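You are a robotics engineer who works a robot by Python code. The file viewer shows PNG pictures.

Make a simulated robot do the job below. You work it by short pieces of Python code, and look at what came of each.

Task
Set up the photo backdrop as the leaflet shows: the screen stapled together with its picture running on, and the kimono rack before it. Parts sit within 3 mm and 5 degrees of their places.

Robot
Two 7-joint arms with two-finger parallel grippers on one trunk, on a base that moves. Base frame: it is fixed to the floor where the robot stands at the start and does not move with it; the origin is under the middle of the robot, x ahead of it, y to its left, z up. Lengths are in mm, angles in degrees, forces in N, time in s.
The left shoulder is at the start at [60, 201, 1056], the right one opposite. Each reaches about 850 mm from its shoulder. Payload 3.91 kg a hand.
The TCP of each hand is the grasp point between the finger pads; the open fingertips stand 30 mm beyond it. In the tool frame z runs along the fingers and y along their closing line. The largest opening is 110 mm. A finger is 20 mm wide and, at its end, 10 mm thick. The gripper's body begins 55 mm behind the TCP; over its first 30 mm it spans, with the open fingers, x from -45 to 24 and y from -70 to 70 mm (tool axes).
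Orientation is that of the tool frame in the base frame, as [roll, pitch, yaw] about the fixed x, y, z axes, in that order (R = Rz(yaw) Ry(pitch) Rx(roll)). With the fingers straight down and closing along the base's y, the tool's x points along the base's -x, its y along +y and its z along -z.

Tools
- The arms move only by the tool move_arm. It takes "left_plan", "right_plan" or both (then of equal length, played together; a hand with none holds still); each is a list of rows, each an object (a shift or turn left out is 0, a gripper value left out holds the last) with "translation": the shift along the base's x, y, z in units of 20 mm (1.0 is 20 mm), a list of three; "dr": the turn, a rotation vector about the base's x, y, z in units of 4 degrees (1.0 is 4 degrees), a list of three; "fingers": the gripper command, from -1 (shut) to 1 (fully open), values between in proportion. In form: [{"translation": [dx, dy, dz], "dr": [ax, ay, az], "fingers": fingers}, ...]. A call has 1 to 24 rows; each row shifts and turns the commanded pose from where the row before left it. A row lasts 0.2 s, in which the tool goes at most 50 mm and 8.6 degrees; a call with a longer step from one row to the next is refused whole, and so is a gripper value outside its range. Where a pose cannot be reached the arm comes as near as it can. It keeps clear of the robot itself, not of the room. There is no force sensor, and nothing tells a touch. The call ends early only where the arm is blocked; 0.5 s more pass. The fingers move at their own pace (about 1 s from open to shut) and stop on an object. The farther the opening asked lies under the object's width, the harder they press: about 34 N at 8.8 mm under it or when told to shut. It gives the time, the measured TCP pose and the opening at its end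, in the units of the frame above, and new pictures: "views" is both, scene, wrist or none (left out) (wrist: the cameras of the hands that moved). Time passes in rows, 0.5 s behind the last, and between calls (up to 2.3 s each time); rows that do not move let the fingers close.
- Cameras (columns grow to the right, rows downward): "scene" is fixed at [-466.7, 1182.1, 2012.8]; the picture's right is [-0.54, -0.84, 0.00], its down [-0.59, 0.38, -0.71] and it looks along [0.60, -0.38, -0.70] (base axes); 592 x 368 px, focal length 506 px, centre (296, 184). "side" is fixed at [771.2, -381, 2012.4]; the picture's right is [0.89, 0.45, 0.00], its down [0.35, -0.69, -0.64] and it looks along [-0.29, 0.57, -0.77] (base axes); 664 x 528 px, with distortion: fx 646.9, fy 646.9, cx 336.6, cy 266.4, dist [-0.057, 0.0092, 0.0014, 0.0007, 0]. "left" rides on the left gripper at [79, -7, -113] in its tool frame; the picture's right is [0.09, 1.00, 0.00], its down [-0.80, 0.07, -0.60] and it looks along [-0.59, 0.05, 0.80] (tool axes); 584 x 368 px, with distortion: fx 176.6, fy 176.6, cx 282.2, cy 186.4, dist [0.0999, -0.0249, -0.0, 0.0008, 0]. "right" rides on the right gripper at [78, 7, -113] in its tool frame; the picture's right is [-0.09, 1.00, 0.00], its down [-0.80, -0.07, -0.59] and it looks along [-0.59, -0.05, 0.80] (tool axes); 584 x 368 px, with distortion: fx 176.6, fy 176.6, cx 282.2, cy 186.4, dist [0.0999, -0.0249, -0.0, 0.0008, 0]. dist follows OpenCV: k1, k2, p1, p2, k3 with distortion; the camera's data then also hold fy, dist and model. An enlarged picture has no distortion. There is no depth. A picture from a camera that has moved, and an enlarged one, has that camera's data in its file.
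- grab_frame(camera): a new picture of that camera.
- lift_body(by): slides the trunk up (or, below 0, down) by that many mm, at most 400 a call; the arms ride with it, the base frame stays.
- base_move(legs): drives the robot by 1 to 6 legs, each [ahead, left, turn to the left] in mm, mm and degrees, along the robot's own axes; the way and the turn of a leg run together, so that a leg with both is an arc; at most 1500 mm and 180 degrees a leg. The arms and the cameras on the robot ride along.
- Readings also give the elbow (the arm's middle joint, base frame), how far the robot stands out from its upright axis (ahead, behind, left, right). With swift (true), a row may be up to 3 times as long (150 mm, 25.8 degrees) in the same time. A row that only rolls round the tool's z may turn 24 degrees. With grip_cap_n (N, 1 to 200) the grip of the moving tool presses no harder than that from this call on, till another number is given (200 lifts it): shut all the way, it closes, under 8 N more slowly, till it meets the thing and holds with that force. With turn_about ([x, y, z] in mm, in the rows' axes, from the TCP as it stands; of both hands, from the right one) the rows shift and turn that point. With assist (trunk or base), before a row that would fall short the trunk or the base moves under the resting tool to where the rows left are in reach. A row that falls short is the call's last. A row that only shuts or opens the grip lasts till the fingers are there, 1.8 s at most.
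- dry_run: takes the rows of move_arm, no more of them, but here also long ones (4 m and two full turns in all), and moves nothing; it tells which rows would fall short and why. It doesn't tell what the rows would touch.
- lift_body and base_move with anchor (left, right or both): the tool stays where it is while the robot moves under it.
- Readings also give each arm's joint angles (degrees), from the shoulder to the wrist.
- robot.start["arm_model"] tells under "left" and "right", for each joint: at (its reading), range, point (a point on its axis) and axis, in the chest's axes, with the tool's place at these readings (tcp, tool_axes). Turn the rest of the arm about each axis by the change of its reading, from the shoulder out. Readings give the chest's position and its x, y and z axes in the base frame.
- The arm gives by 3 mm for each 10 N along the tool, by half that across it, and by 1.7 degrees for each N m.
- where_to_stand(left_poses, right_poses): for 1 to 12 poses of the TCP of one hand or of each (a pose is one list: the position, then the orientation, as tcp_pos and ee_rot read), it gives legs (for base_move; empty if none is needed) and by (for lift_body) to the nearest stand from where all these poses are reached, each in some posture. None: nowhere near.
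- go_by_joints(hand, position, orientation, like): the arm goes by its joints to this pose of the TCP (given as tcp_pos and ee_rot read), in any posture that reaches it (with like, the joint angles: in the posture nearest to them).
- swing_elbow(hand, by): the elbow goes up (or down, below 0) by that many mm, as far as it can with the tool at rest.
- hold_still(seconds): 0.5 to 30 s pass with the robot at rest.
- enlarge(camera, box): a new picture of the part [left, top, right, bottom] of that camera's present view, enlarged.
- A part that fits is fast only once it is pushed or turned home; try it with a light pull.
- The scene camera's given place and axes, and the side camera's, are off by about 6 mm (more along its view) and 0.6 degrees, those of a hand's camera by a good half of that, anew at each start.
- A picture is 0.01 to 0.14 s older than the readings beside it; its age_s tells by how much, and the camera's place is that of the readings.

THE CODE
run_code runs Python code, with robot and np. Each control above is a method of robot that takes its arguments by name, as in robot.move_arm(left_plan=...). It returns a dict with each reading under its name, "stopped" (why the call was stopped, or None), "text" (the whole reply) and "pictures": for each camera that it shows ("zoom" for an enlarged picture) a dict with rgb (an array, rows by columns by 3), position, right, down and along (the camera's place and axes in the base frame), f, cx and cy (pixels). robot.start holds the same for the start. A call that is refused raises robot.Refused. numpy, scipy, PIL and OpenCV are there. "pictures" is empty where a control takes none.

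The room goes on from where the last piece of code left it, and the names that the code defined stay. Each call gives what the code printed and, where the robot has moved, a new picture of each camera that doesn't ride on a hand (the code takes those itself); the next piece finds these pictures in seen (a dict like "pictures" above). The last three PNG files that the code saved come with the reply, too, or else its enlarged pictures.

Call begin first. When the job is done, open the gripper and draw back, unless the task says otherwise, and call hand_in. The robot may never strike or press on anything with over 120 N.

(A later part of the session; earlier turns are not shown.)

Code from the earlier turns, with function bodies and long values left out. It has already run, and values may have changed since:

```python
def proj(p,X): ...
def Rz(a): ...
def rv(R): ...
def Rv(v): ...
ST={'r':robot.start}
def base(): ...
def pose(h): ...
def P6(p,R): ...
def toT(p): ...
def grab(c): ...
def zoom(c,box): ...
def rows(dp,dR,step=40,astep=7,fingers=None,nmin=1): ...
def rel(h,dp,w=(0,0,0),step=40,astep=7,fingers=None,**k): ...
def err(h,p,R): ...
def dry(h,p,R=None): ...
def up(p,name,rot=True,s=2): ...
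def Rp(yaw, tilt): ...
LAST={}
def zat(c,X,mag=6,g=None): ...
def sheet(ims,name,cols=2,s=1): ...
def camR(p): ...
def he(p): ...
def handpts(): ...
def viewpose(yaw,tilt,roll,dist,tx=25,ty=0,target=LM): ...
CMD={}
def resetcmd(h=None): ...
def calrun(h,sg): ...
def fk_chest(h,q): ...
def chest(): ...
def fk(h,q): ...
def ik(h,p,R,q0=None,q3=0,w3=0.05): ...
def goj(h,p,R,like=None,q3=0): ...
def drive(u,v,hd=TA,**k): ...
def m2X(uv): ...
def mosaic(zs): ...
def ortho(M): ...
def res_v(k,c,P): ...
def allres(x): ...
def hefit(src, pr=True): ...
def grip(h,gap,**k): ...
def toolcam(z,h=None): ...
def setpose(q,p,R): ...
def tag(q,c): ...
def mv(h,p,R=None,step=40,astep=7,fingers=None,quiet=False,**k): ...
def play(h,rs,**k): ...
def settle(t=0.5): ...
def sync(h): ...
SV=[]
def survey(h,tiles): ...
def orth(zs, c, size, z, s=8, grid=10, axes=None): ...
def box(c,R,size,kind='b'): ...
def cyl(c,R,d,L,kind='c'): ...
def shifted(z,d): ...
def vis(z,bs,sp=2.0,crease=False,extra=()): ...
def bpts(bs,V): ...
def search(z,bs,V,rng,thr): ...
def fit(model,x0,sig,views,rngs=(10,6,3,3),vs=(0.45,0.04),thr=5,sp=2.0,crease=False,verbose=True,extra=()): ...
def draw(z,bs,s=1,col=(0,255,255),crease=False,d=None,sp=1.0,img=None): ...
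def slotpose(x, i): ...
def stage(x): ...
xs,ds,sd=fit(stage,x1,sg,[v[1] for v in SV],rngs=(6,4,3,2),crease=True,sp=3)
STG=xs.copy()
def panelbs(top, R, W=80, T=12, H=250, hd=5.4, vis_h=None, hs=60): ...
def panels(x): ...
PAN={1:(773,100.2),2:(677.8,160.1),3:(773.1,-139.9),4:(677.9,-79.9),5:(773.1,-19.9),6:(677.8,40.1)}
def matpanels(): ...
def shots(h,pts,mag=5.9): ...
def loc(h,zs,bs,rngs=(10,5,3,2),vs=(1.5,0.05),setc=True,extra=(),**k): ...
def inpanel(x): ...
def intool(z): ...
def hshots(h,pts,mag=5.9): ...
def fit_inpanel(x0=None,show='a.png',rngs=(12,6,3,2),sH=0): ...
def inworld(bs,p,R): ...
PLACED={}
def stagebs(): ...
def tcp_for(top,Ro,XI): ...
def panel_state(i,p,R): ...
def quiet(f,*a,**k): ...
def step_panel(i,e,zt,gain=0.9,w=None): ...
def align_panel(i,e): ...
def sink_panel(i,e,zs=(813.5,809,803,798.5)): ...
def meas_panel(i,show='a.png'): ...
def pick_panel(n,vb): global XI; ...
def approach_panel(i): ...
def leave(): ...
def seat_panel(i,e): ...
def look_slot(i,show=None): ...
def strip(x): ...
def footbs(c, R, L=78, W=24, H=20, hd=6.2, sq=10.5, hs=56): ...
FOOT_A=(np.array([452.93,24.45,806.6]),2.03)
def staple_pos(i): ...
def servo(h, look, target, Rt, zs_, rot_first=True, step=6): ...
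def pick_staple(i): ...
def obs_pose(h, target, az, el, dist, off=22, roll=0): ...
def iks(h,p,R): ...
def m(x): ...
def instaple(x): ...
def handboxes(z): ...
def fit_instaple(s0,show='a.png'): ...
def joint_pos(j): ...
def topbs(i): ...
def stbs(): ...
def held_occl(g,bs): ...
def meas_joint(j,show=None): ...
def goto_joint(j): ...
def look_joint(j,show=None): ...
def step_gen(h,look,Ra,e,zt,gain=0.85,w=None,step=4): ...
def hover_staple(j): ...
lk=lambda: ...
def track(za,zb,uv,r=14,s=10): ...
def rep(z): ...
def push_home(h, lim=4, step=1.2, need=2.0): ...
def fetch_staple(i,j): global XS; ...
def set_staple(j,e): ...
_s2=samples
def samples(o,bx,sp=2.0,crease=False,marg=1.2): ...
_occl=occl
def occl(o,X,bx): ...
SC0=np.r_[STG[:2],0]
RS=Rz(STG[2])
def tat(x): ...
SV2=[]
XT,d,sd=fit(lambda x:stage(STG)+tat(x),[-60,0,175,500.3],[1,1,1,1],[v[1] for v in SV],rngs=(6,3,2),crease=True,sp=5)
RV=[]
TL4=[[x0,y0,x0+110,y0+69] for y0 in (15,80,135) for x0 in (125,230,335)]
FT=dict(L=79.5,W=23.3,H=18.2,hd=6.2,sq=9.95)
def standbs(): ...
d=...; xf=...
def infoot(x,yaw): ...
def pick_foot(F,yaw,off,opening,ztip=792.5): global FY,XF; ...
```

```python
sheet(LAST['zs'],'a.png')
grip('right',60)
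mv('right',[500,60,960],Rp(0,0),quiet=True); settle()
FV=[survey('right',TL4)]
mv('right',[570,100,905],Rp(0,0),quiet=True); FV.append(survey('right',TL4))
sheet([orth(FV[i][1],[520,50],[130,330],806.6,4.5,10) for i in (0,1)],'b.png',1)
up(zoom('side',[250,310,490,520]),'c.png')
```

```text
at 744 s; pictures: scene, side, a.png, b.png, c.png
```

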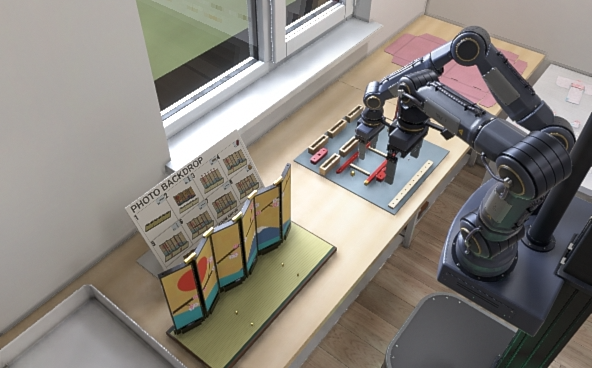

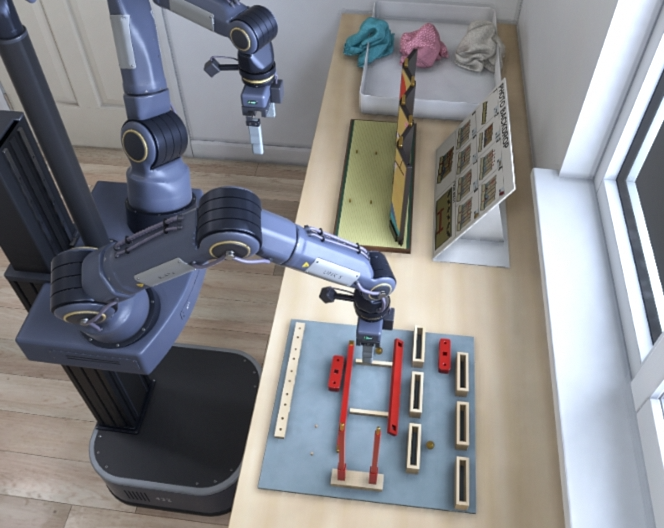

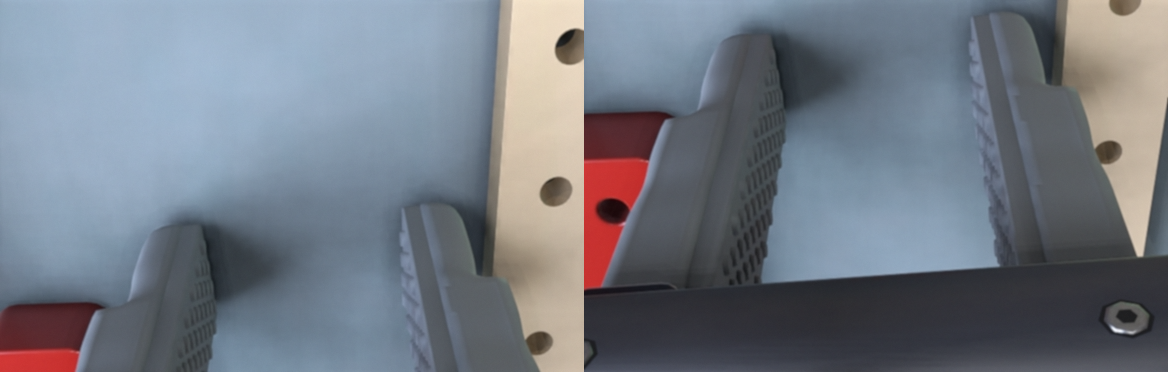

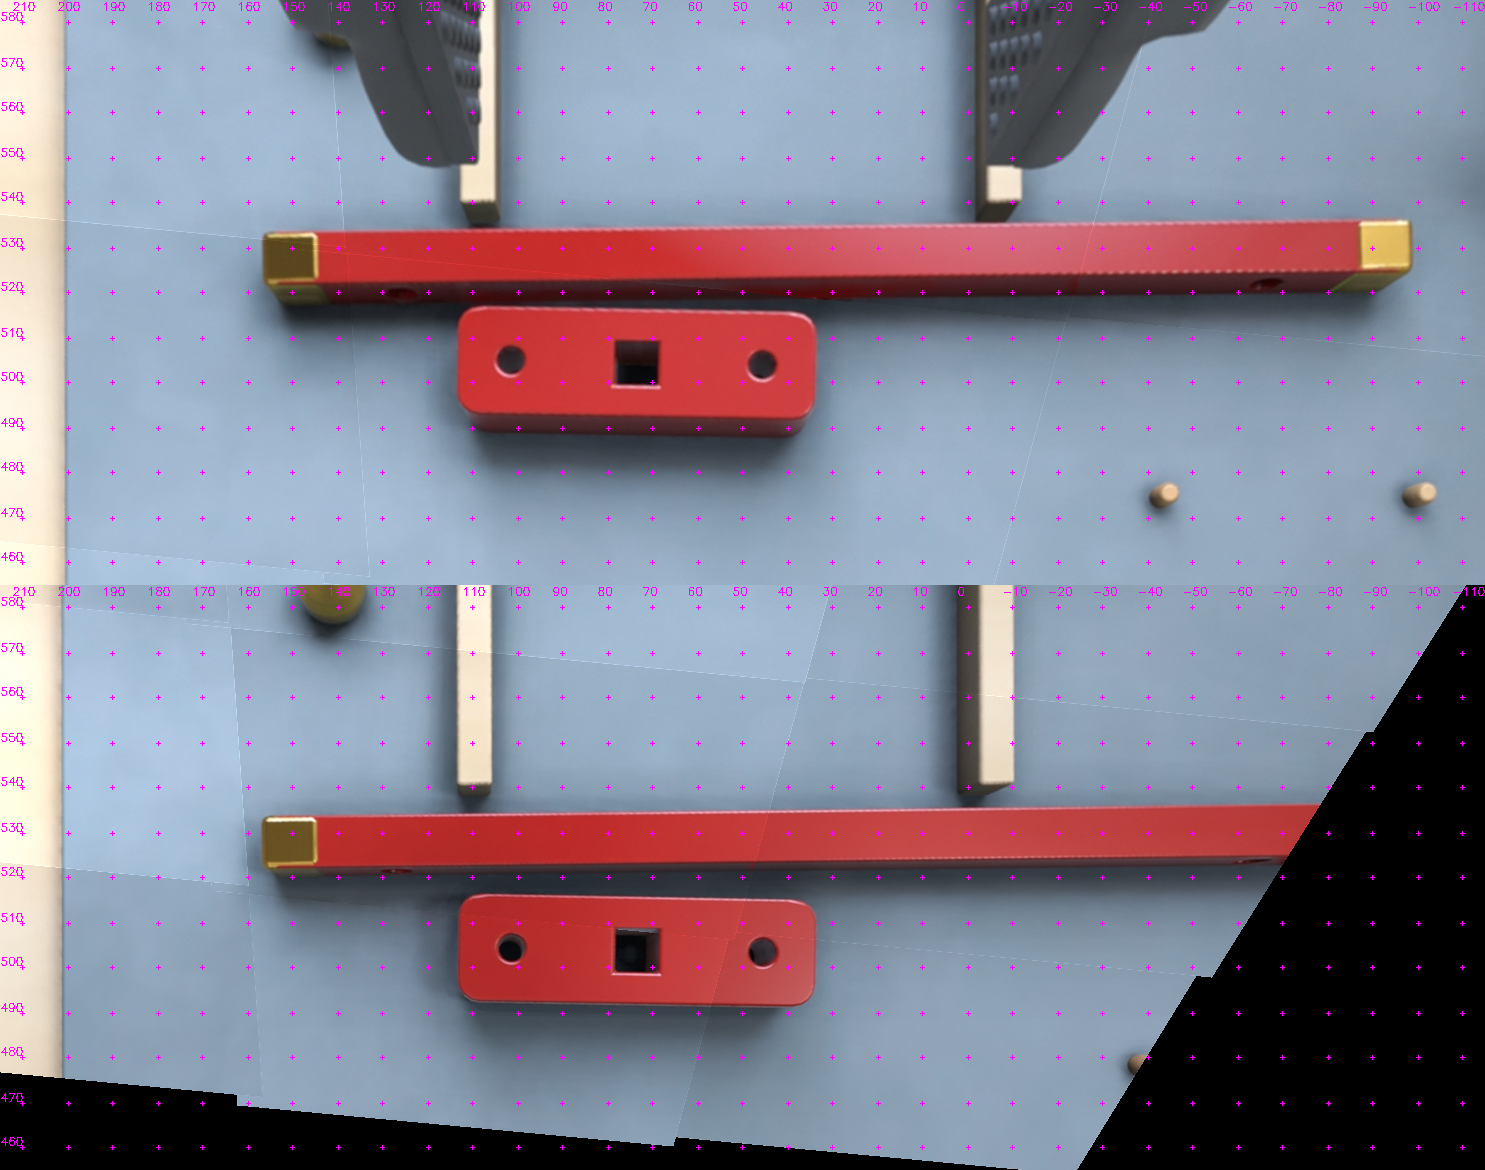

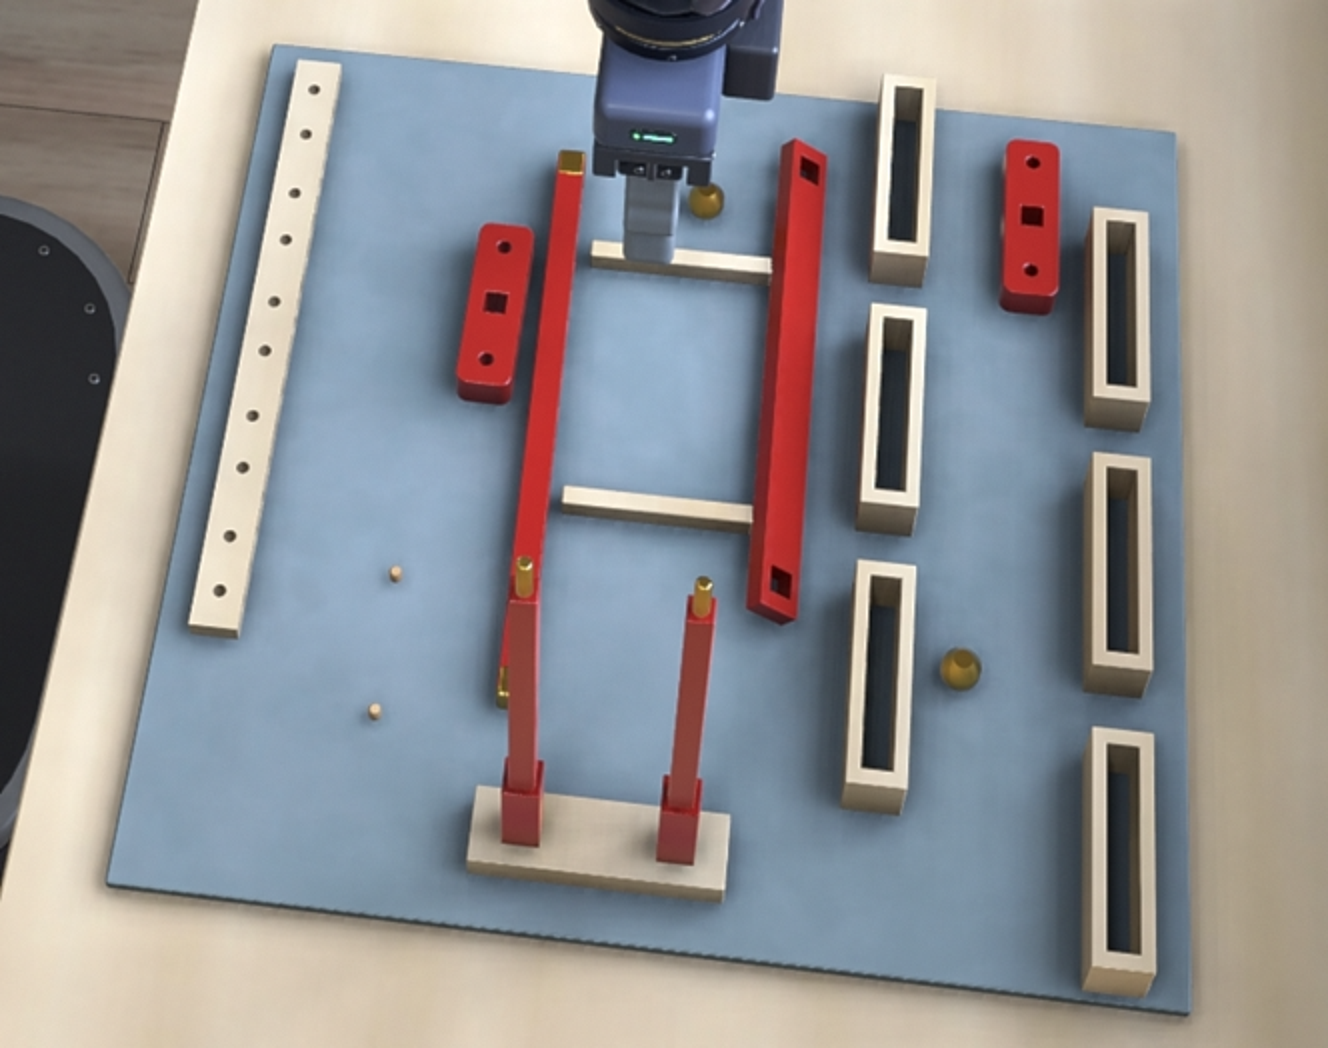

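```python
def support(zs,bs,extra=(),crease=False,rng=2.5,thr=5):
    n=0;k=0
    for z in zs:
        V=vis(z,bs,2.0,crease,extra)
        if V:
            t,nn,ok=search(z,bs,V,rng,thr); r=np.abs(((proj(z,bpts(bs,V))-t)*nn).sum(1)); n+=len(ok); k+=int((ok&(r<1.6)).sum())
    return k/max(n,1),n
_loc=loc
def loc(h,zs,bs,need=0.45,**k):
    p,R=_loc(h,zs,bs,**k); s,n=support(zs,bs,k.get('extra',()),k.get('crease',False)); LAST['sup']=(round(s,2),n); LAST['zs']=zs; LAST['bs']=bs
    if s<need or n<15:
        sheet([draw(z,bs,1.3,sp=2) for z in zs],'fail.png'); raise RuntimeError('model not seen: %.2f of %d'%(s,n))
    return p,R
xf,d,sd=fit(lambda x:footbs(np.r_[x[:2],x[2]],Rz(x[3]),**FT),[503.7,73.6,806.6,-1],[2,2,0.5,1],[v[1] for v in FV],rngs=(8,4,2))
FOOT_A=(xf[:3],xf[3])
def pick_foot(F,yaw,off,opening,ztip=792.5,gapr=(22,25)):
    global XF,FY
    c,a=F; Rt=Rp(yaw+a,0); t=c+Rz(a)@[0,off,0]; zt=ztip+30
    mv('right',[t[0],t[1],max(930,CMD['right'][0][2])],Rt,quiet=True); grip('right',opening); mv('right',[t[0],t[1],870],Rt,step=25,quiet=True)
    bs=footbs(c,Rz(a),**FT)
    def look():
        settle(); g,zs=shots('right',[c+[0,-20,-4],c+[0,20,-4]],5); LAST['zs']=zs
        return quiet(loc,'right',zs,bs,rngs=(14,7,3,2),vs=(1.2,0.04),setc=False,extra=standbs())
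    p,R=servo('right',look,t,Rt,(850,838,zt))
    if np.abs(p-np.r_[t[:2],zt]).max()>1.6: raise RuntimeError('off')
    grip('right',0); settle(); gp=ST['r']['right_finger_gap']; print('gap',gp)
    if not gapr[0]<gp<gapr[1]: raise RuntimeError('grip')
    rel('right',[0,0,15],step=5); rel('right',[0,0,55],step=20); settle()
    x0=R.T@(c-p); x0[1]=0; FY=yaw; Ri=Rp(yaw,0).T
    g,zs=hshots('right',[x0+Ri@[0,22,-4],x0+Ri@[0,-22,-4]],5.5); ts=[intool(z) for z in zs]
    XF,d,sd=fit(lambda x:infoot(x,yaw),np.r_[x0,0,0,0],[1,0.4,0.7,0.7,0.7,0.7],[ts],rngs=(8,4,2),vs=None,sp=1.5)
    sheet([draw(t,infoot(XF,yaw),1.3,sp=1.5) for t in ts],'a.png')
pick_foot(FOOT_A,0,0,94,gapr=(77,82))
```

```text
fit [504.27  73.6  806.87  -1.07] 
 sd [0.35 0.34 0.36 0.1 ] n 306 med 0.49 inl 0.94
  e [ 0.68 -0.32  0.13] [-0.23  0.21 -0.17]
  e [ 0.48 -0.46  0.7 ] [-0.29  0.17 -0.25]
  e [-0.46  0.29  0.1 ] [-0.22  0.21 -0.13]
gap 79.6
fit [-0.57  0.06 16.48  0.33 -0.22  0.45] 
 sd [0.16 0.06 0.22 0.41 0.39 0.24] n 249 med 0.47 inl 0.87
at 756 s; pictures: scene, side, a.png
```

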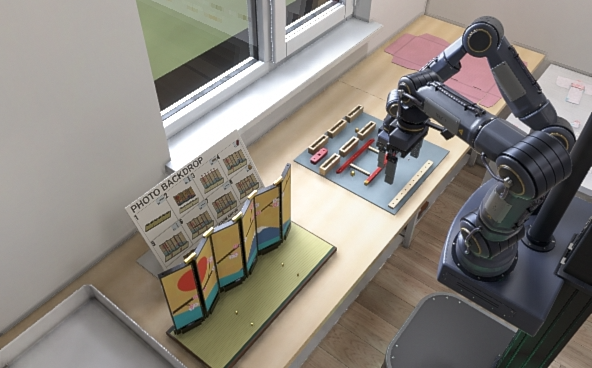

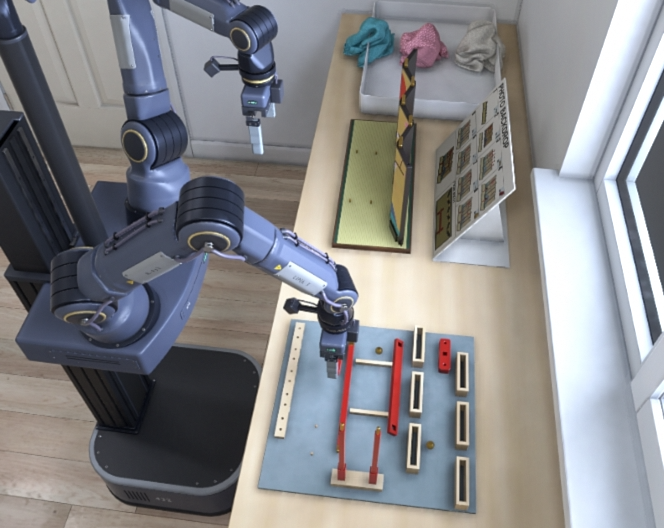

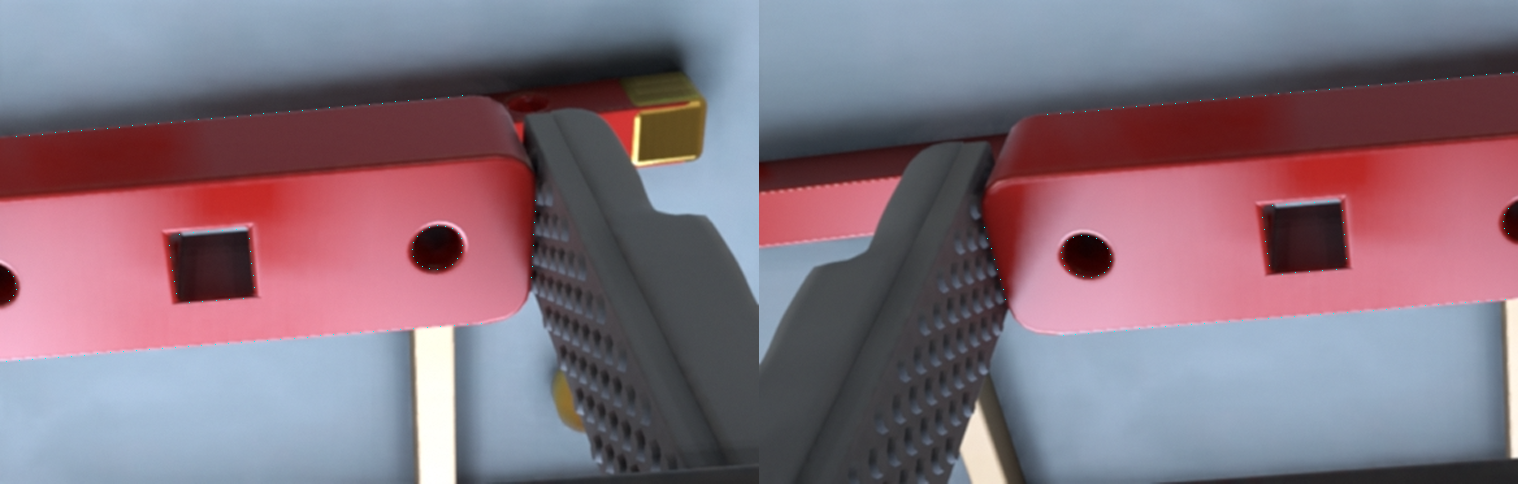

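```python
FP={'R':SC0+RS@[-100.02,-100.04,796.7],'L':SC0+RS@[-100.02,99.96,796.7]}
RACK={}
def rackbs(): return [b for k in RACK for b in RACK[k]]
def stage_all(): return stagebs()+tat(XT)+rackbs()
def look_stage(h,pts,held,mag=5.5,show=None,rngs=(14,7,3,2)):
    settle(); g,zs=shots(h,pts,mag); ex_=held_occl(g,held)
    bs=stage_all(); p,R=quiet(loc,h,zs,bs,rngs=rngs,vs=(1.0,0.04),crease=False,extra=ex_,setc=False)
    if show: sheet([draw(z,bs+inworld(held,p,R),1.3,sp=2) for z in zs],show)
    return p,R
def look_foot(side,Ro,pts,show=None):
    held=infoot(XF,FY); p,R=look_stage('right',pts,held[:2],show=show)
    b=inworld(held,p,R)[0]; bot=b[0]-b[1][:,2]*b[2][2]
    return p,R,RS.T@(bot-FP[side]),rv(RS.T@b[1]@Ro.T@RS)
mv('right',[470,60,960],Rp(45,0),quiet=True); mv('right',[470,60,960],Rp(90,0),quiet=True)
drive(20,700); sync('right'); sync('left')
Ro=RS@Rz(90); Ri=Rp(FY,0).T@Rv(XF[3:6]); Rt=Ro@Ri.T
mv('right',FP['R']+[0,0,18.2+70]-Rt@XF[:3],Rt,step=25)
ptsR=[FP['R']+[0,0,4],[465,560,797],[595,515,810],[600,580,810]]
lk=lambda show=None:look_foot('R',Ro,ptsR,show)
p,R,e,w=lk('a.png'); print(e,w,LAST['sup'])
p,R,e,w=step_gen('right',lk,RS,e,40,1.0,w=-0.55*w,step=15)
p,R,e,w=step_gen('right',lk,RS,e,20,0.9,step=10)
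lk('b.png'); print(LAST['sup'])
```

```text
base (array([ 16.13, 699.25]), 20.2)
right at [506.52 596.96 900.1 ] err [ 0.49  0.38 -1.29] [ 0.02 -0.17 -0.2 ] q [ -5.  53.   9.  95. -42.  43. -46.]
[-0.14  0.82 69.09] [-0.01 -0.11 -0.14] (0.9, 171)
zt 40.0 e [-1.3  -0.65 36.48] w [ 0.06 -0.06 -0.1 ]
zt 20.0 e [ 0.63  0.03 23.38] w [-0.02 -0.09 -0.22]
(0.94, 105)
at 767 s; pictures: scene, side, a.png, b.png
```

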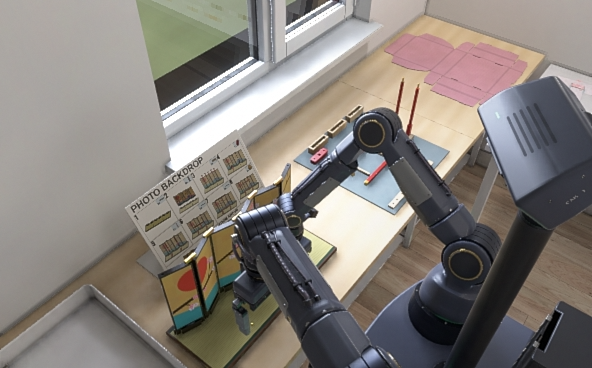

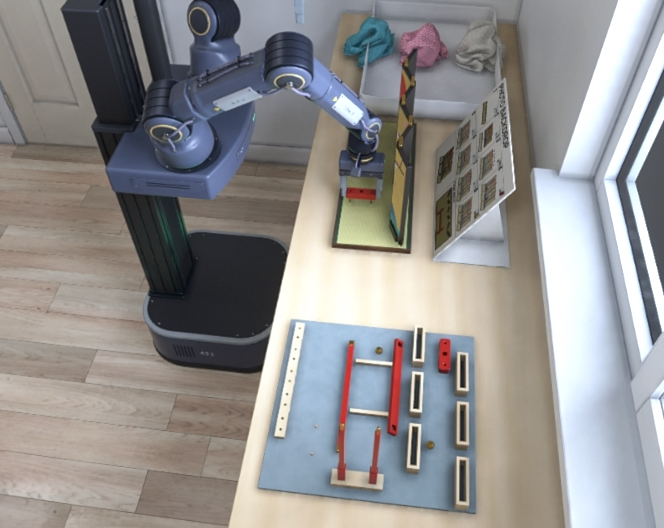

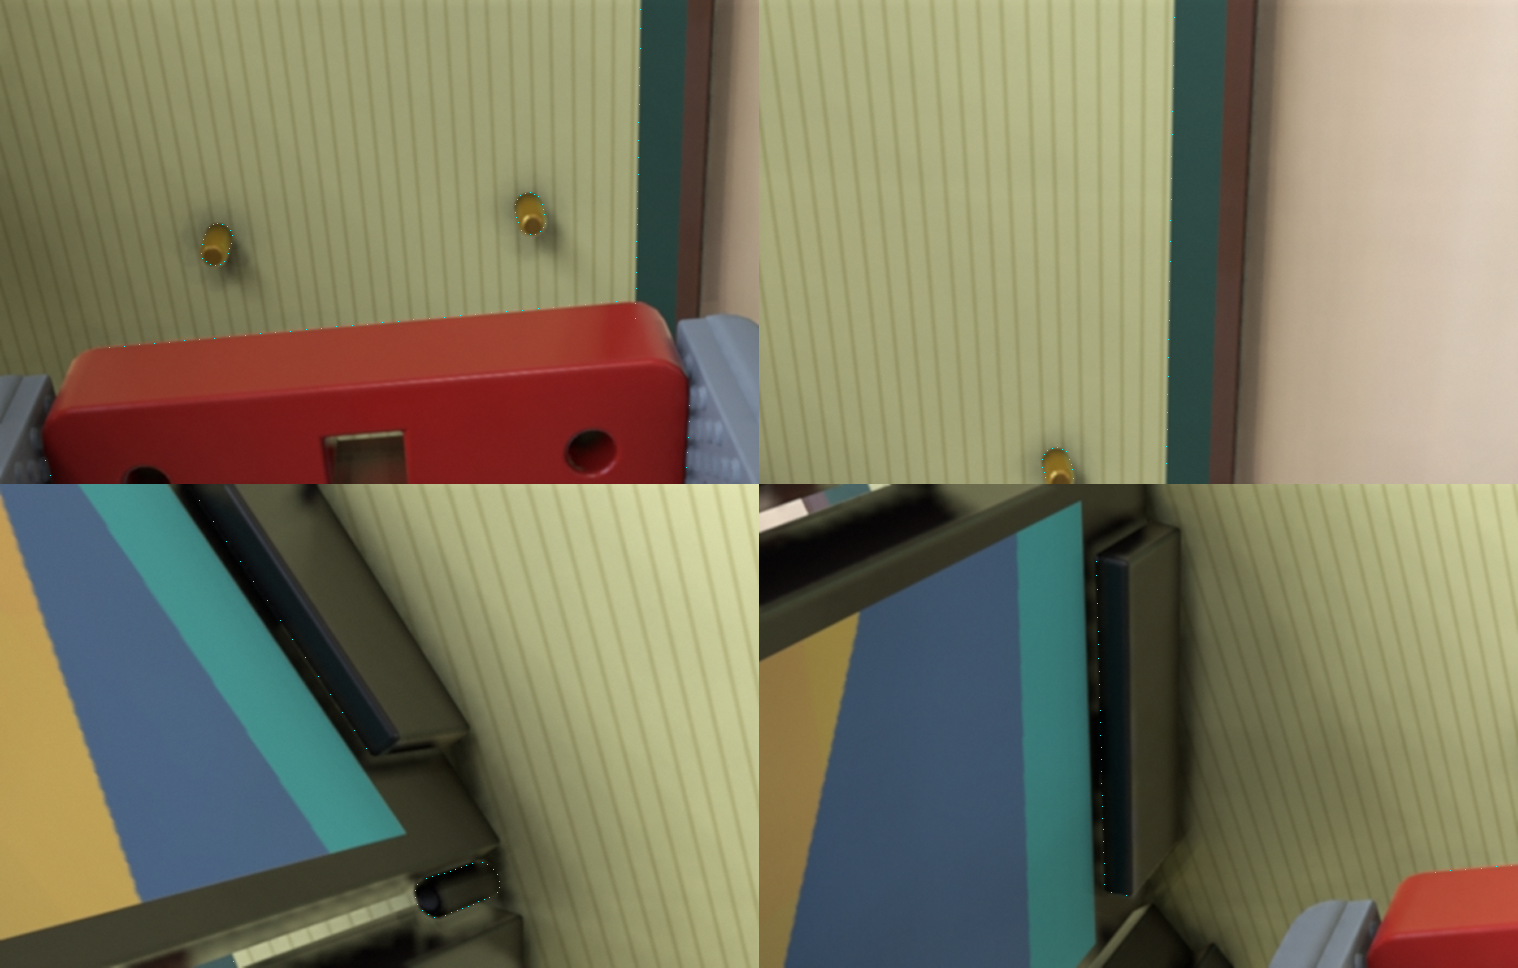

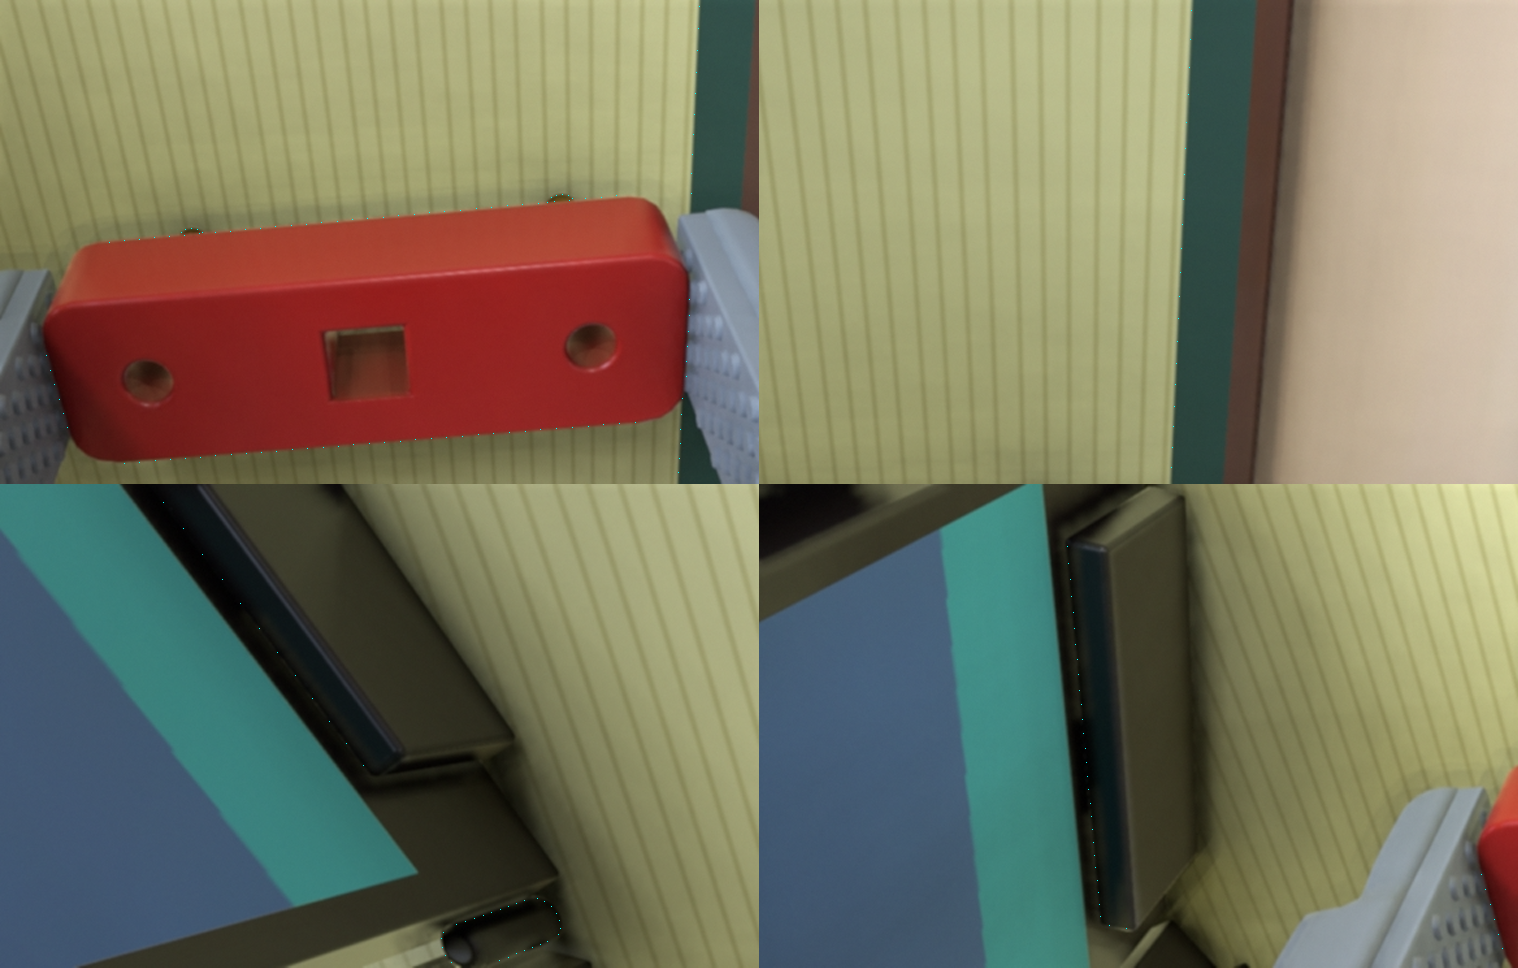

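```python
_s3=samples
def samples(o,bx,sp=2.0,crease=False,marg=1.2):
    l,t=_s3(o,bx,sp,crease,marg)
    if len(l) and bx[3]=='bl':
        m=(l[:,2]==-1); l,t=l[m],t[m]
    return l,t
def stage_all():
    bs=stage(STG); out=[]
    for b in bs[:12]: out.append((b[0],b[1],b[2]+[0.1,0.05,0],'bl'))
    out+=[(b[0],b[1],b[2],'o') for b in bs[12:19]]+bs[19:]
    out+=[(*topbs(i)[0][:3],'o') for i in range(6)]
    return out+tat(XT)+rackbs()
for k in range(2):
    p,R,e,w=lk('a.png'); print(e,w,LAST['sup'],p-pose('right')[0])
```

```text
[ 0.56 -0.03 23.35] [-0.02 -0.18 -0.17] (0.85, 78) [ 0.2   0.26 -0.16]
[ 0.55 -0.01 23.32] [-0.02 -0.18 -0.17] (0.86, 78) [ 0.18  0.29 -0.19]
at 768 s; pictures: scene, side, a.png
```

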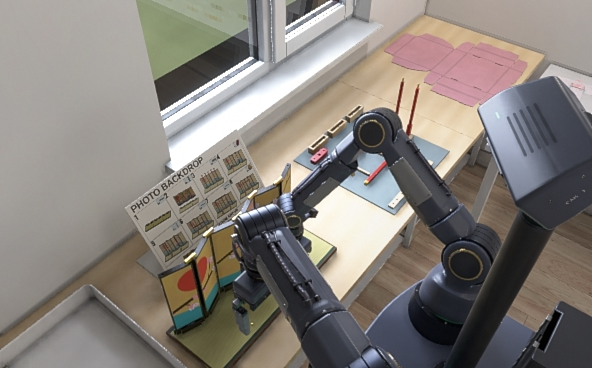

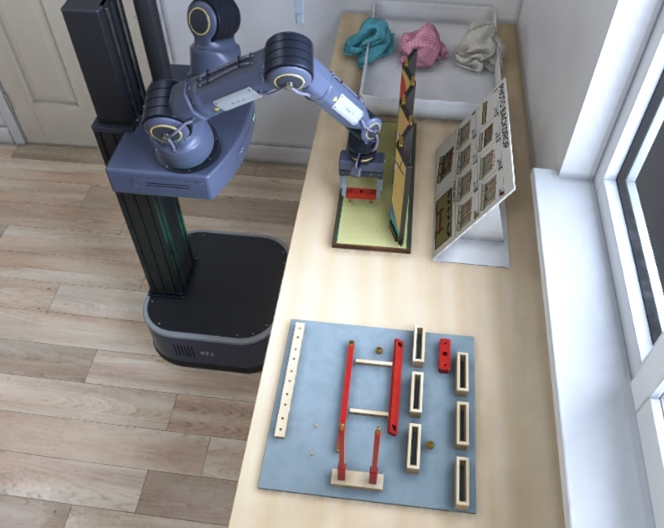

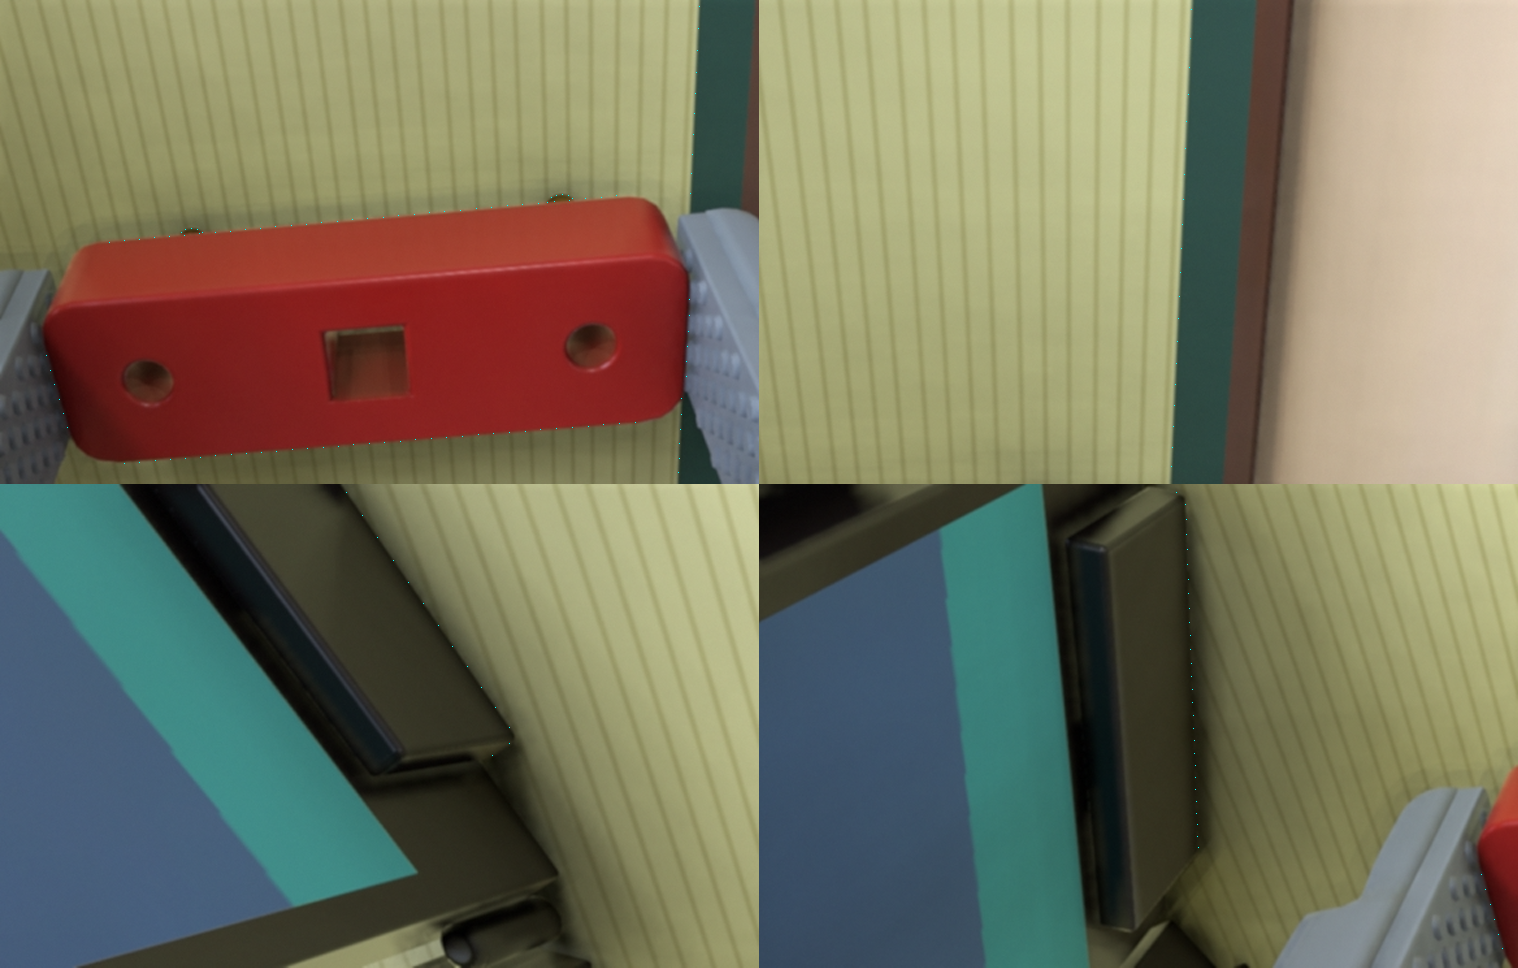

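```python
def align(h,lk,Ra,e,zend,tol=0.35,n=12):
    for k in range(n):
        d=e[2]-zend; zt=max(zend,e[2]-(8 if d>14 else 4 if d>6 else 1.7))
        p,R,e,w=step_gen(h,lk,Ra,e,zt,gain=0.85 if d>1 else 0.7)
        if e[2]<zend+1.0 and np.hypot(*e[:2])<tol: return p,R,e,w
    raise RuntimeError('not aligned')
def enter(h,lk,Ra,e,zts,gain=0.4,maxlag=1.6):
    for zt in zts:
        z0=pose(h)[0][2]; dz=zt-e[2]
        p,R,e,w=step_gen(h,lk,Ra,e,zt,gain=gain)
        lag=pose(h)[0][2]-z0-dz
        if lag>maxlag and e[2]>zt+1.0: raise RuntimeError('held up: lag %.1f'%lag)
    return p,R,e,w
p,R,e,w=align('right',lk,RS,e,10.2)
p,R,e,w=enter('right',lk,RS,e,(7,4.5,2))
up(zat('side',FP['R'],5.9),'a.png')
```

```text
zt 19.3 e [ 0.22  0.02 19.41] w [ 0.01 -0.11 -0.2 ]
zt 15.4 e [-0.18 -0.09 16.05] w [ 0.   -0.13 -0.15]
zt 14.3 e [ 0.8  -1.49 15.08] w [ 0.02 -0.16 -0.09]
zt 13.4 e [-0.27 -0.6  13.63] w [ 0.01 -0.05 -0.11]
zt 11.9 e [-0.33  2.05 10.81] w [ 0.01 -0.13 -0.05]
zt 10.2 e [ 0.15 -2.11 10.99] w [ 0.03 -0.11 -0.13]
zt 10.2 e [-0.3   1.16  9.38] w [-0.09 -0.15 -0.06]
zt 10.2 e [-0.34  0.98  9.55] w [-0.1  -0.03  0.03]
zt 10.2 e [ 0.02 -1.1  10.9 ] w [-0.04 -0.01  0.03]
zt 10.2 e [0.05 1.07 9.68] w [-0.12 -0.1  -0.02]
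zt 10.2 e [ 0.51 -1.64 11.45] w [-0.07 -0.08 -0.06]
zt 10.2 e [-0.41  1.75  9.61] w [-0.15 -0.02 -0.  ]
Traceback (most recent call last):
  File "code77", line 15, in <module>
    p,R,e,w=align('right',lk,RS,e,10.2)
            ~~~~~^^^^^^^^^^^^^^^^^^^^^^
  File "code77", line 7, in align
    raise RuntimeError('not aligned')
RuntimeError: not aligned
at 781 s; pictures: scene, side, 2430_zoom.png, 2431_zoom.png, 2432_zoom.png
```

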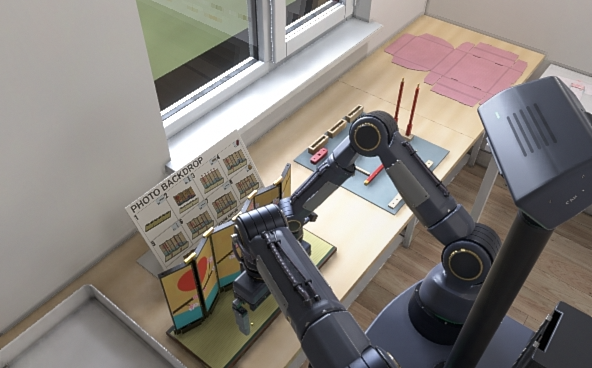

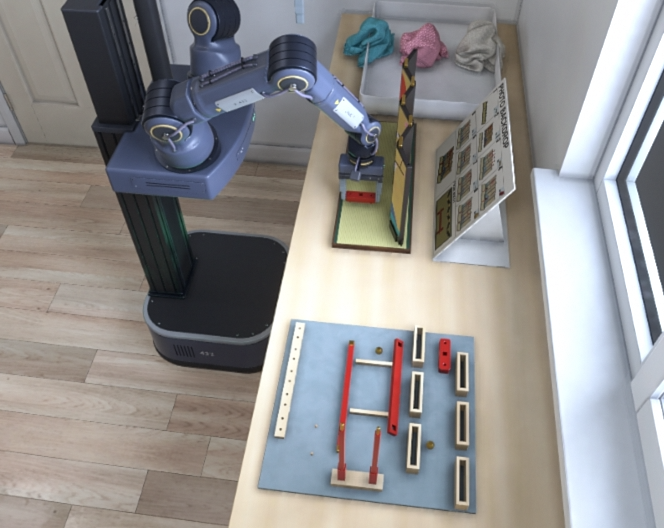

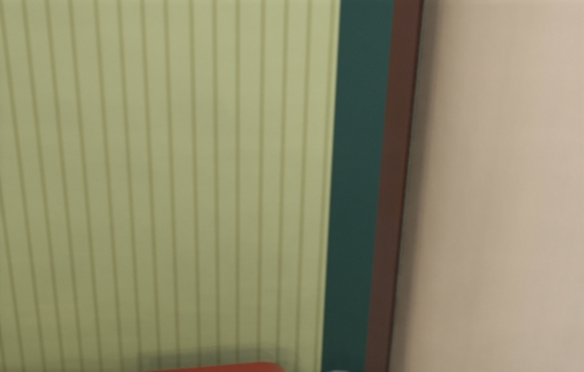

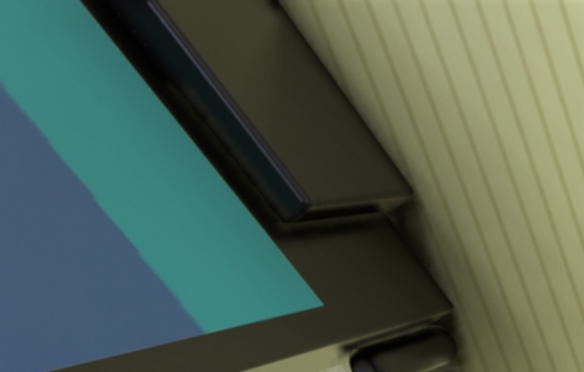

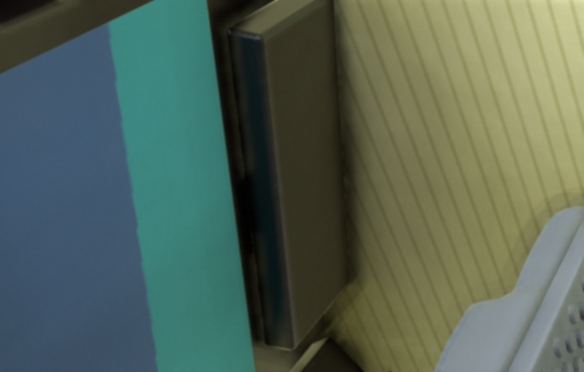

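```python
def pic(i,x): # picture field on the front face of panel i: offsets normal, along, bottom z, width
    top,R=PLACED[i]; zb=x[2]; zt=1052.5
    c=top+R@[-6+x[0],x[1],(zb+zt)/2-top[2]]
    return box(c,np.stack([R[:,1],R[:,2],R[:,0]],1),[x[3],zt-zb,0.001],'f')
ptsR2=[FP['R']+[0,0,4],[465,560,797],[595,515,835],[598,575,835],[592,535,880]]
views=[]
for zt in(45,62):
    rel('right',[0,0,zt-e[2]],step=12); p,R,e,w=lk(); print(e)
    settle(); g,zs=shots('right',ptsR2,5.5); setp=[setpose(z,p,R) for z in zs]; views.append(zs); EX=held_occl(zs[0],infoot(XF,FY)[:2])
def m(x): return stage(STG)[19:]+tat(XT)+[pic(4,[x[0],x[1],x[4],x[5]]),pic(5,[x[2],x[3],x[4],x[5]])]
sheet([draw(z,m([0,0,0,0,826,74]),1.3,sp=2) for z in views[0][1:]],'a.png')
```

```text
[-1.12  2.06 30.78]
[-0.74  1.84 62.41]
at 784 s; pictures: scene, side, a.png
```

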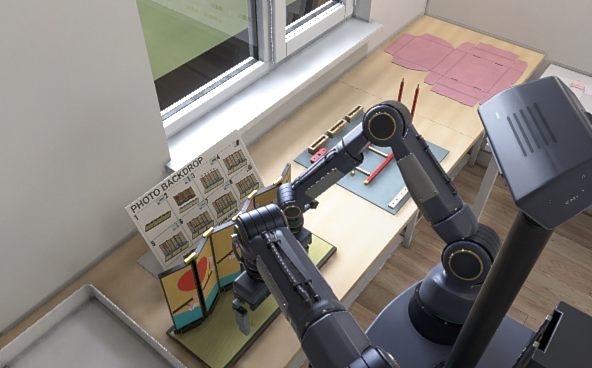

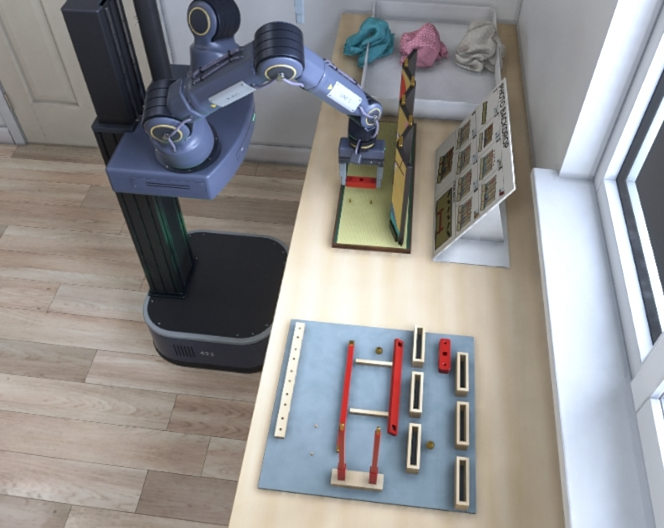

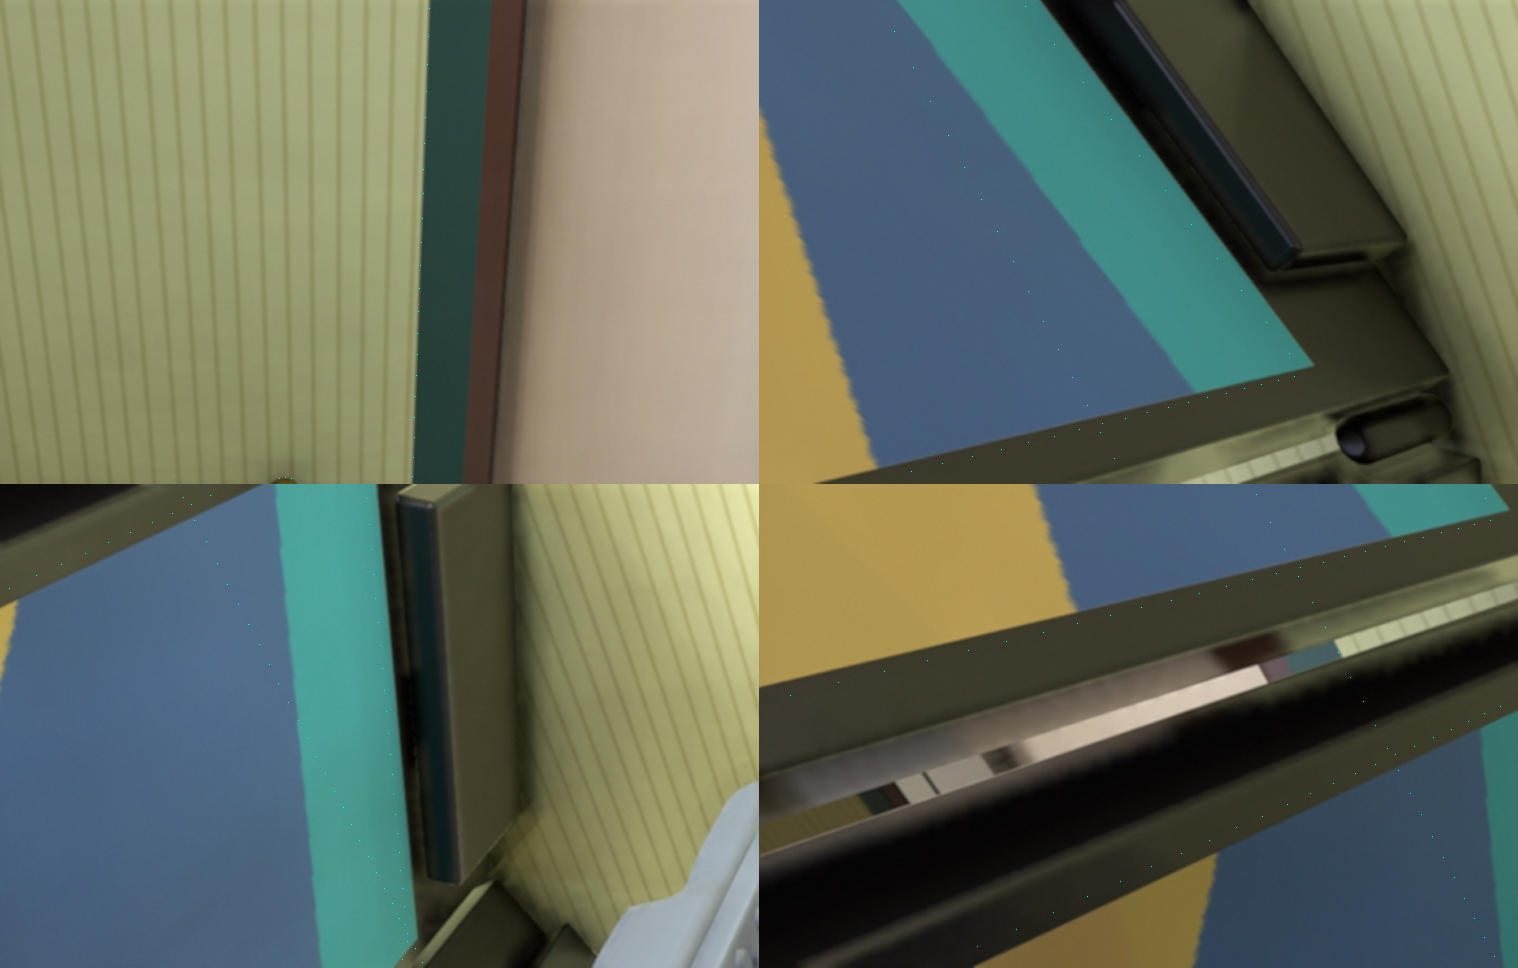

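```python
XPIC,d,sd=fit(m,[0,0,0,0,823.5,72],[0.5,0.7,0.5,0.7,2,1],views,rngs=(12,6,3,2),vs=(0.5,0.04),extra=EX); print(d)
PICB=[pic(4,XPIC[[0,1,4,5]]),pic(5,XPIC[[2,3,4,5]])]
def stage_all():
    bs=stage(STG)
    return [(b[0],b[1],b[2],'o') for b in bs[:19]]+bs[19:]+PICB+tat(XT)+rackbs()
lk=lambda show=None:look_foot('R',Ro,ptsR2[:4],show)
p,R,e,w=lk(); print(e,w,LAST['sup'])
p,R,e,w=step_gen('right',lk,RS,e,35,1.0,step=12)
p,R,e,w=align('right',lk,RS,e,10.4)
lk('a.png'); print(LAST['sup'])
```

```text
fit [ -0.08   0.18  -0.04   0.2  823.23  72.35] 
 sd [0.26 0.32 0.3  0.25 0.61 0.34] n 445 med 0.19 inl 0.96
[[-0.02  0.02  0.05 -0.03 -0.01 -0.  ]
 [-0.01 -0.    0.15 -0.02  0.   -0.01]]
[-0.73  1.73 62.54] [-0.11 -0.11  0.04] (0.83, 217)
zt 35.0 e [-0.06 -0.06 34.6 ] w [-0.14 -0.05 -0.01]
zt 26.6 e [ 0.65 -0.11 26.17] w [-0.12 -0.1  -0.08]
zt 18.2 e [-0.22  0.22 18.15] w [-0.16 -0.12 -0.06]
zt 14.1 e [-0.07 -0.35 14.29] w [-0.21 -0.05 -0.06]
zt 12.6 e [-0.49 -0.26 12.82] w [-0.18 -0.01 -0.01]
zt 11.1 e [ 0.38  0.01 11.04] w [-0.2  -0.   -0.03]
zt 10.4 e [-0.19  0.51 10.34] w [-0.16 -0.01 -0.01]
zt 10.4 e [ 0.54 -0.52 10.69] w [-0.1  -0.04 -0.05]
zt 10.4 e [-0.09 -0.08  9.91] w [-0.11 -0.08 -0.03]
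(0.78, 109)
at 796 s; pictures: scene, side, a.png
```

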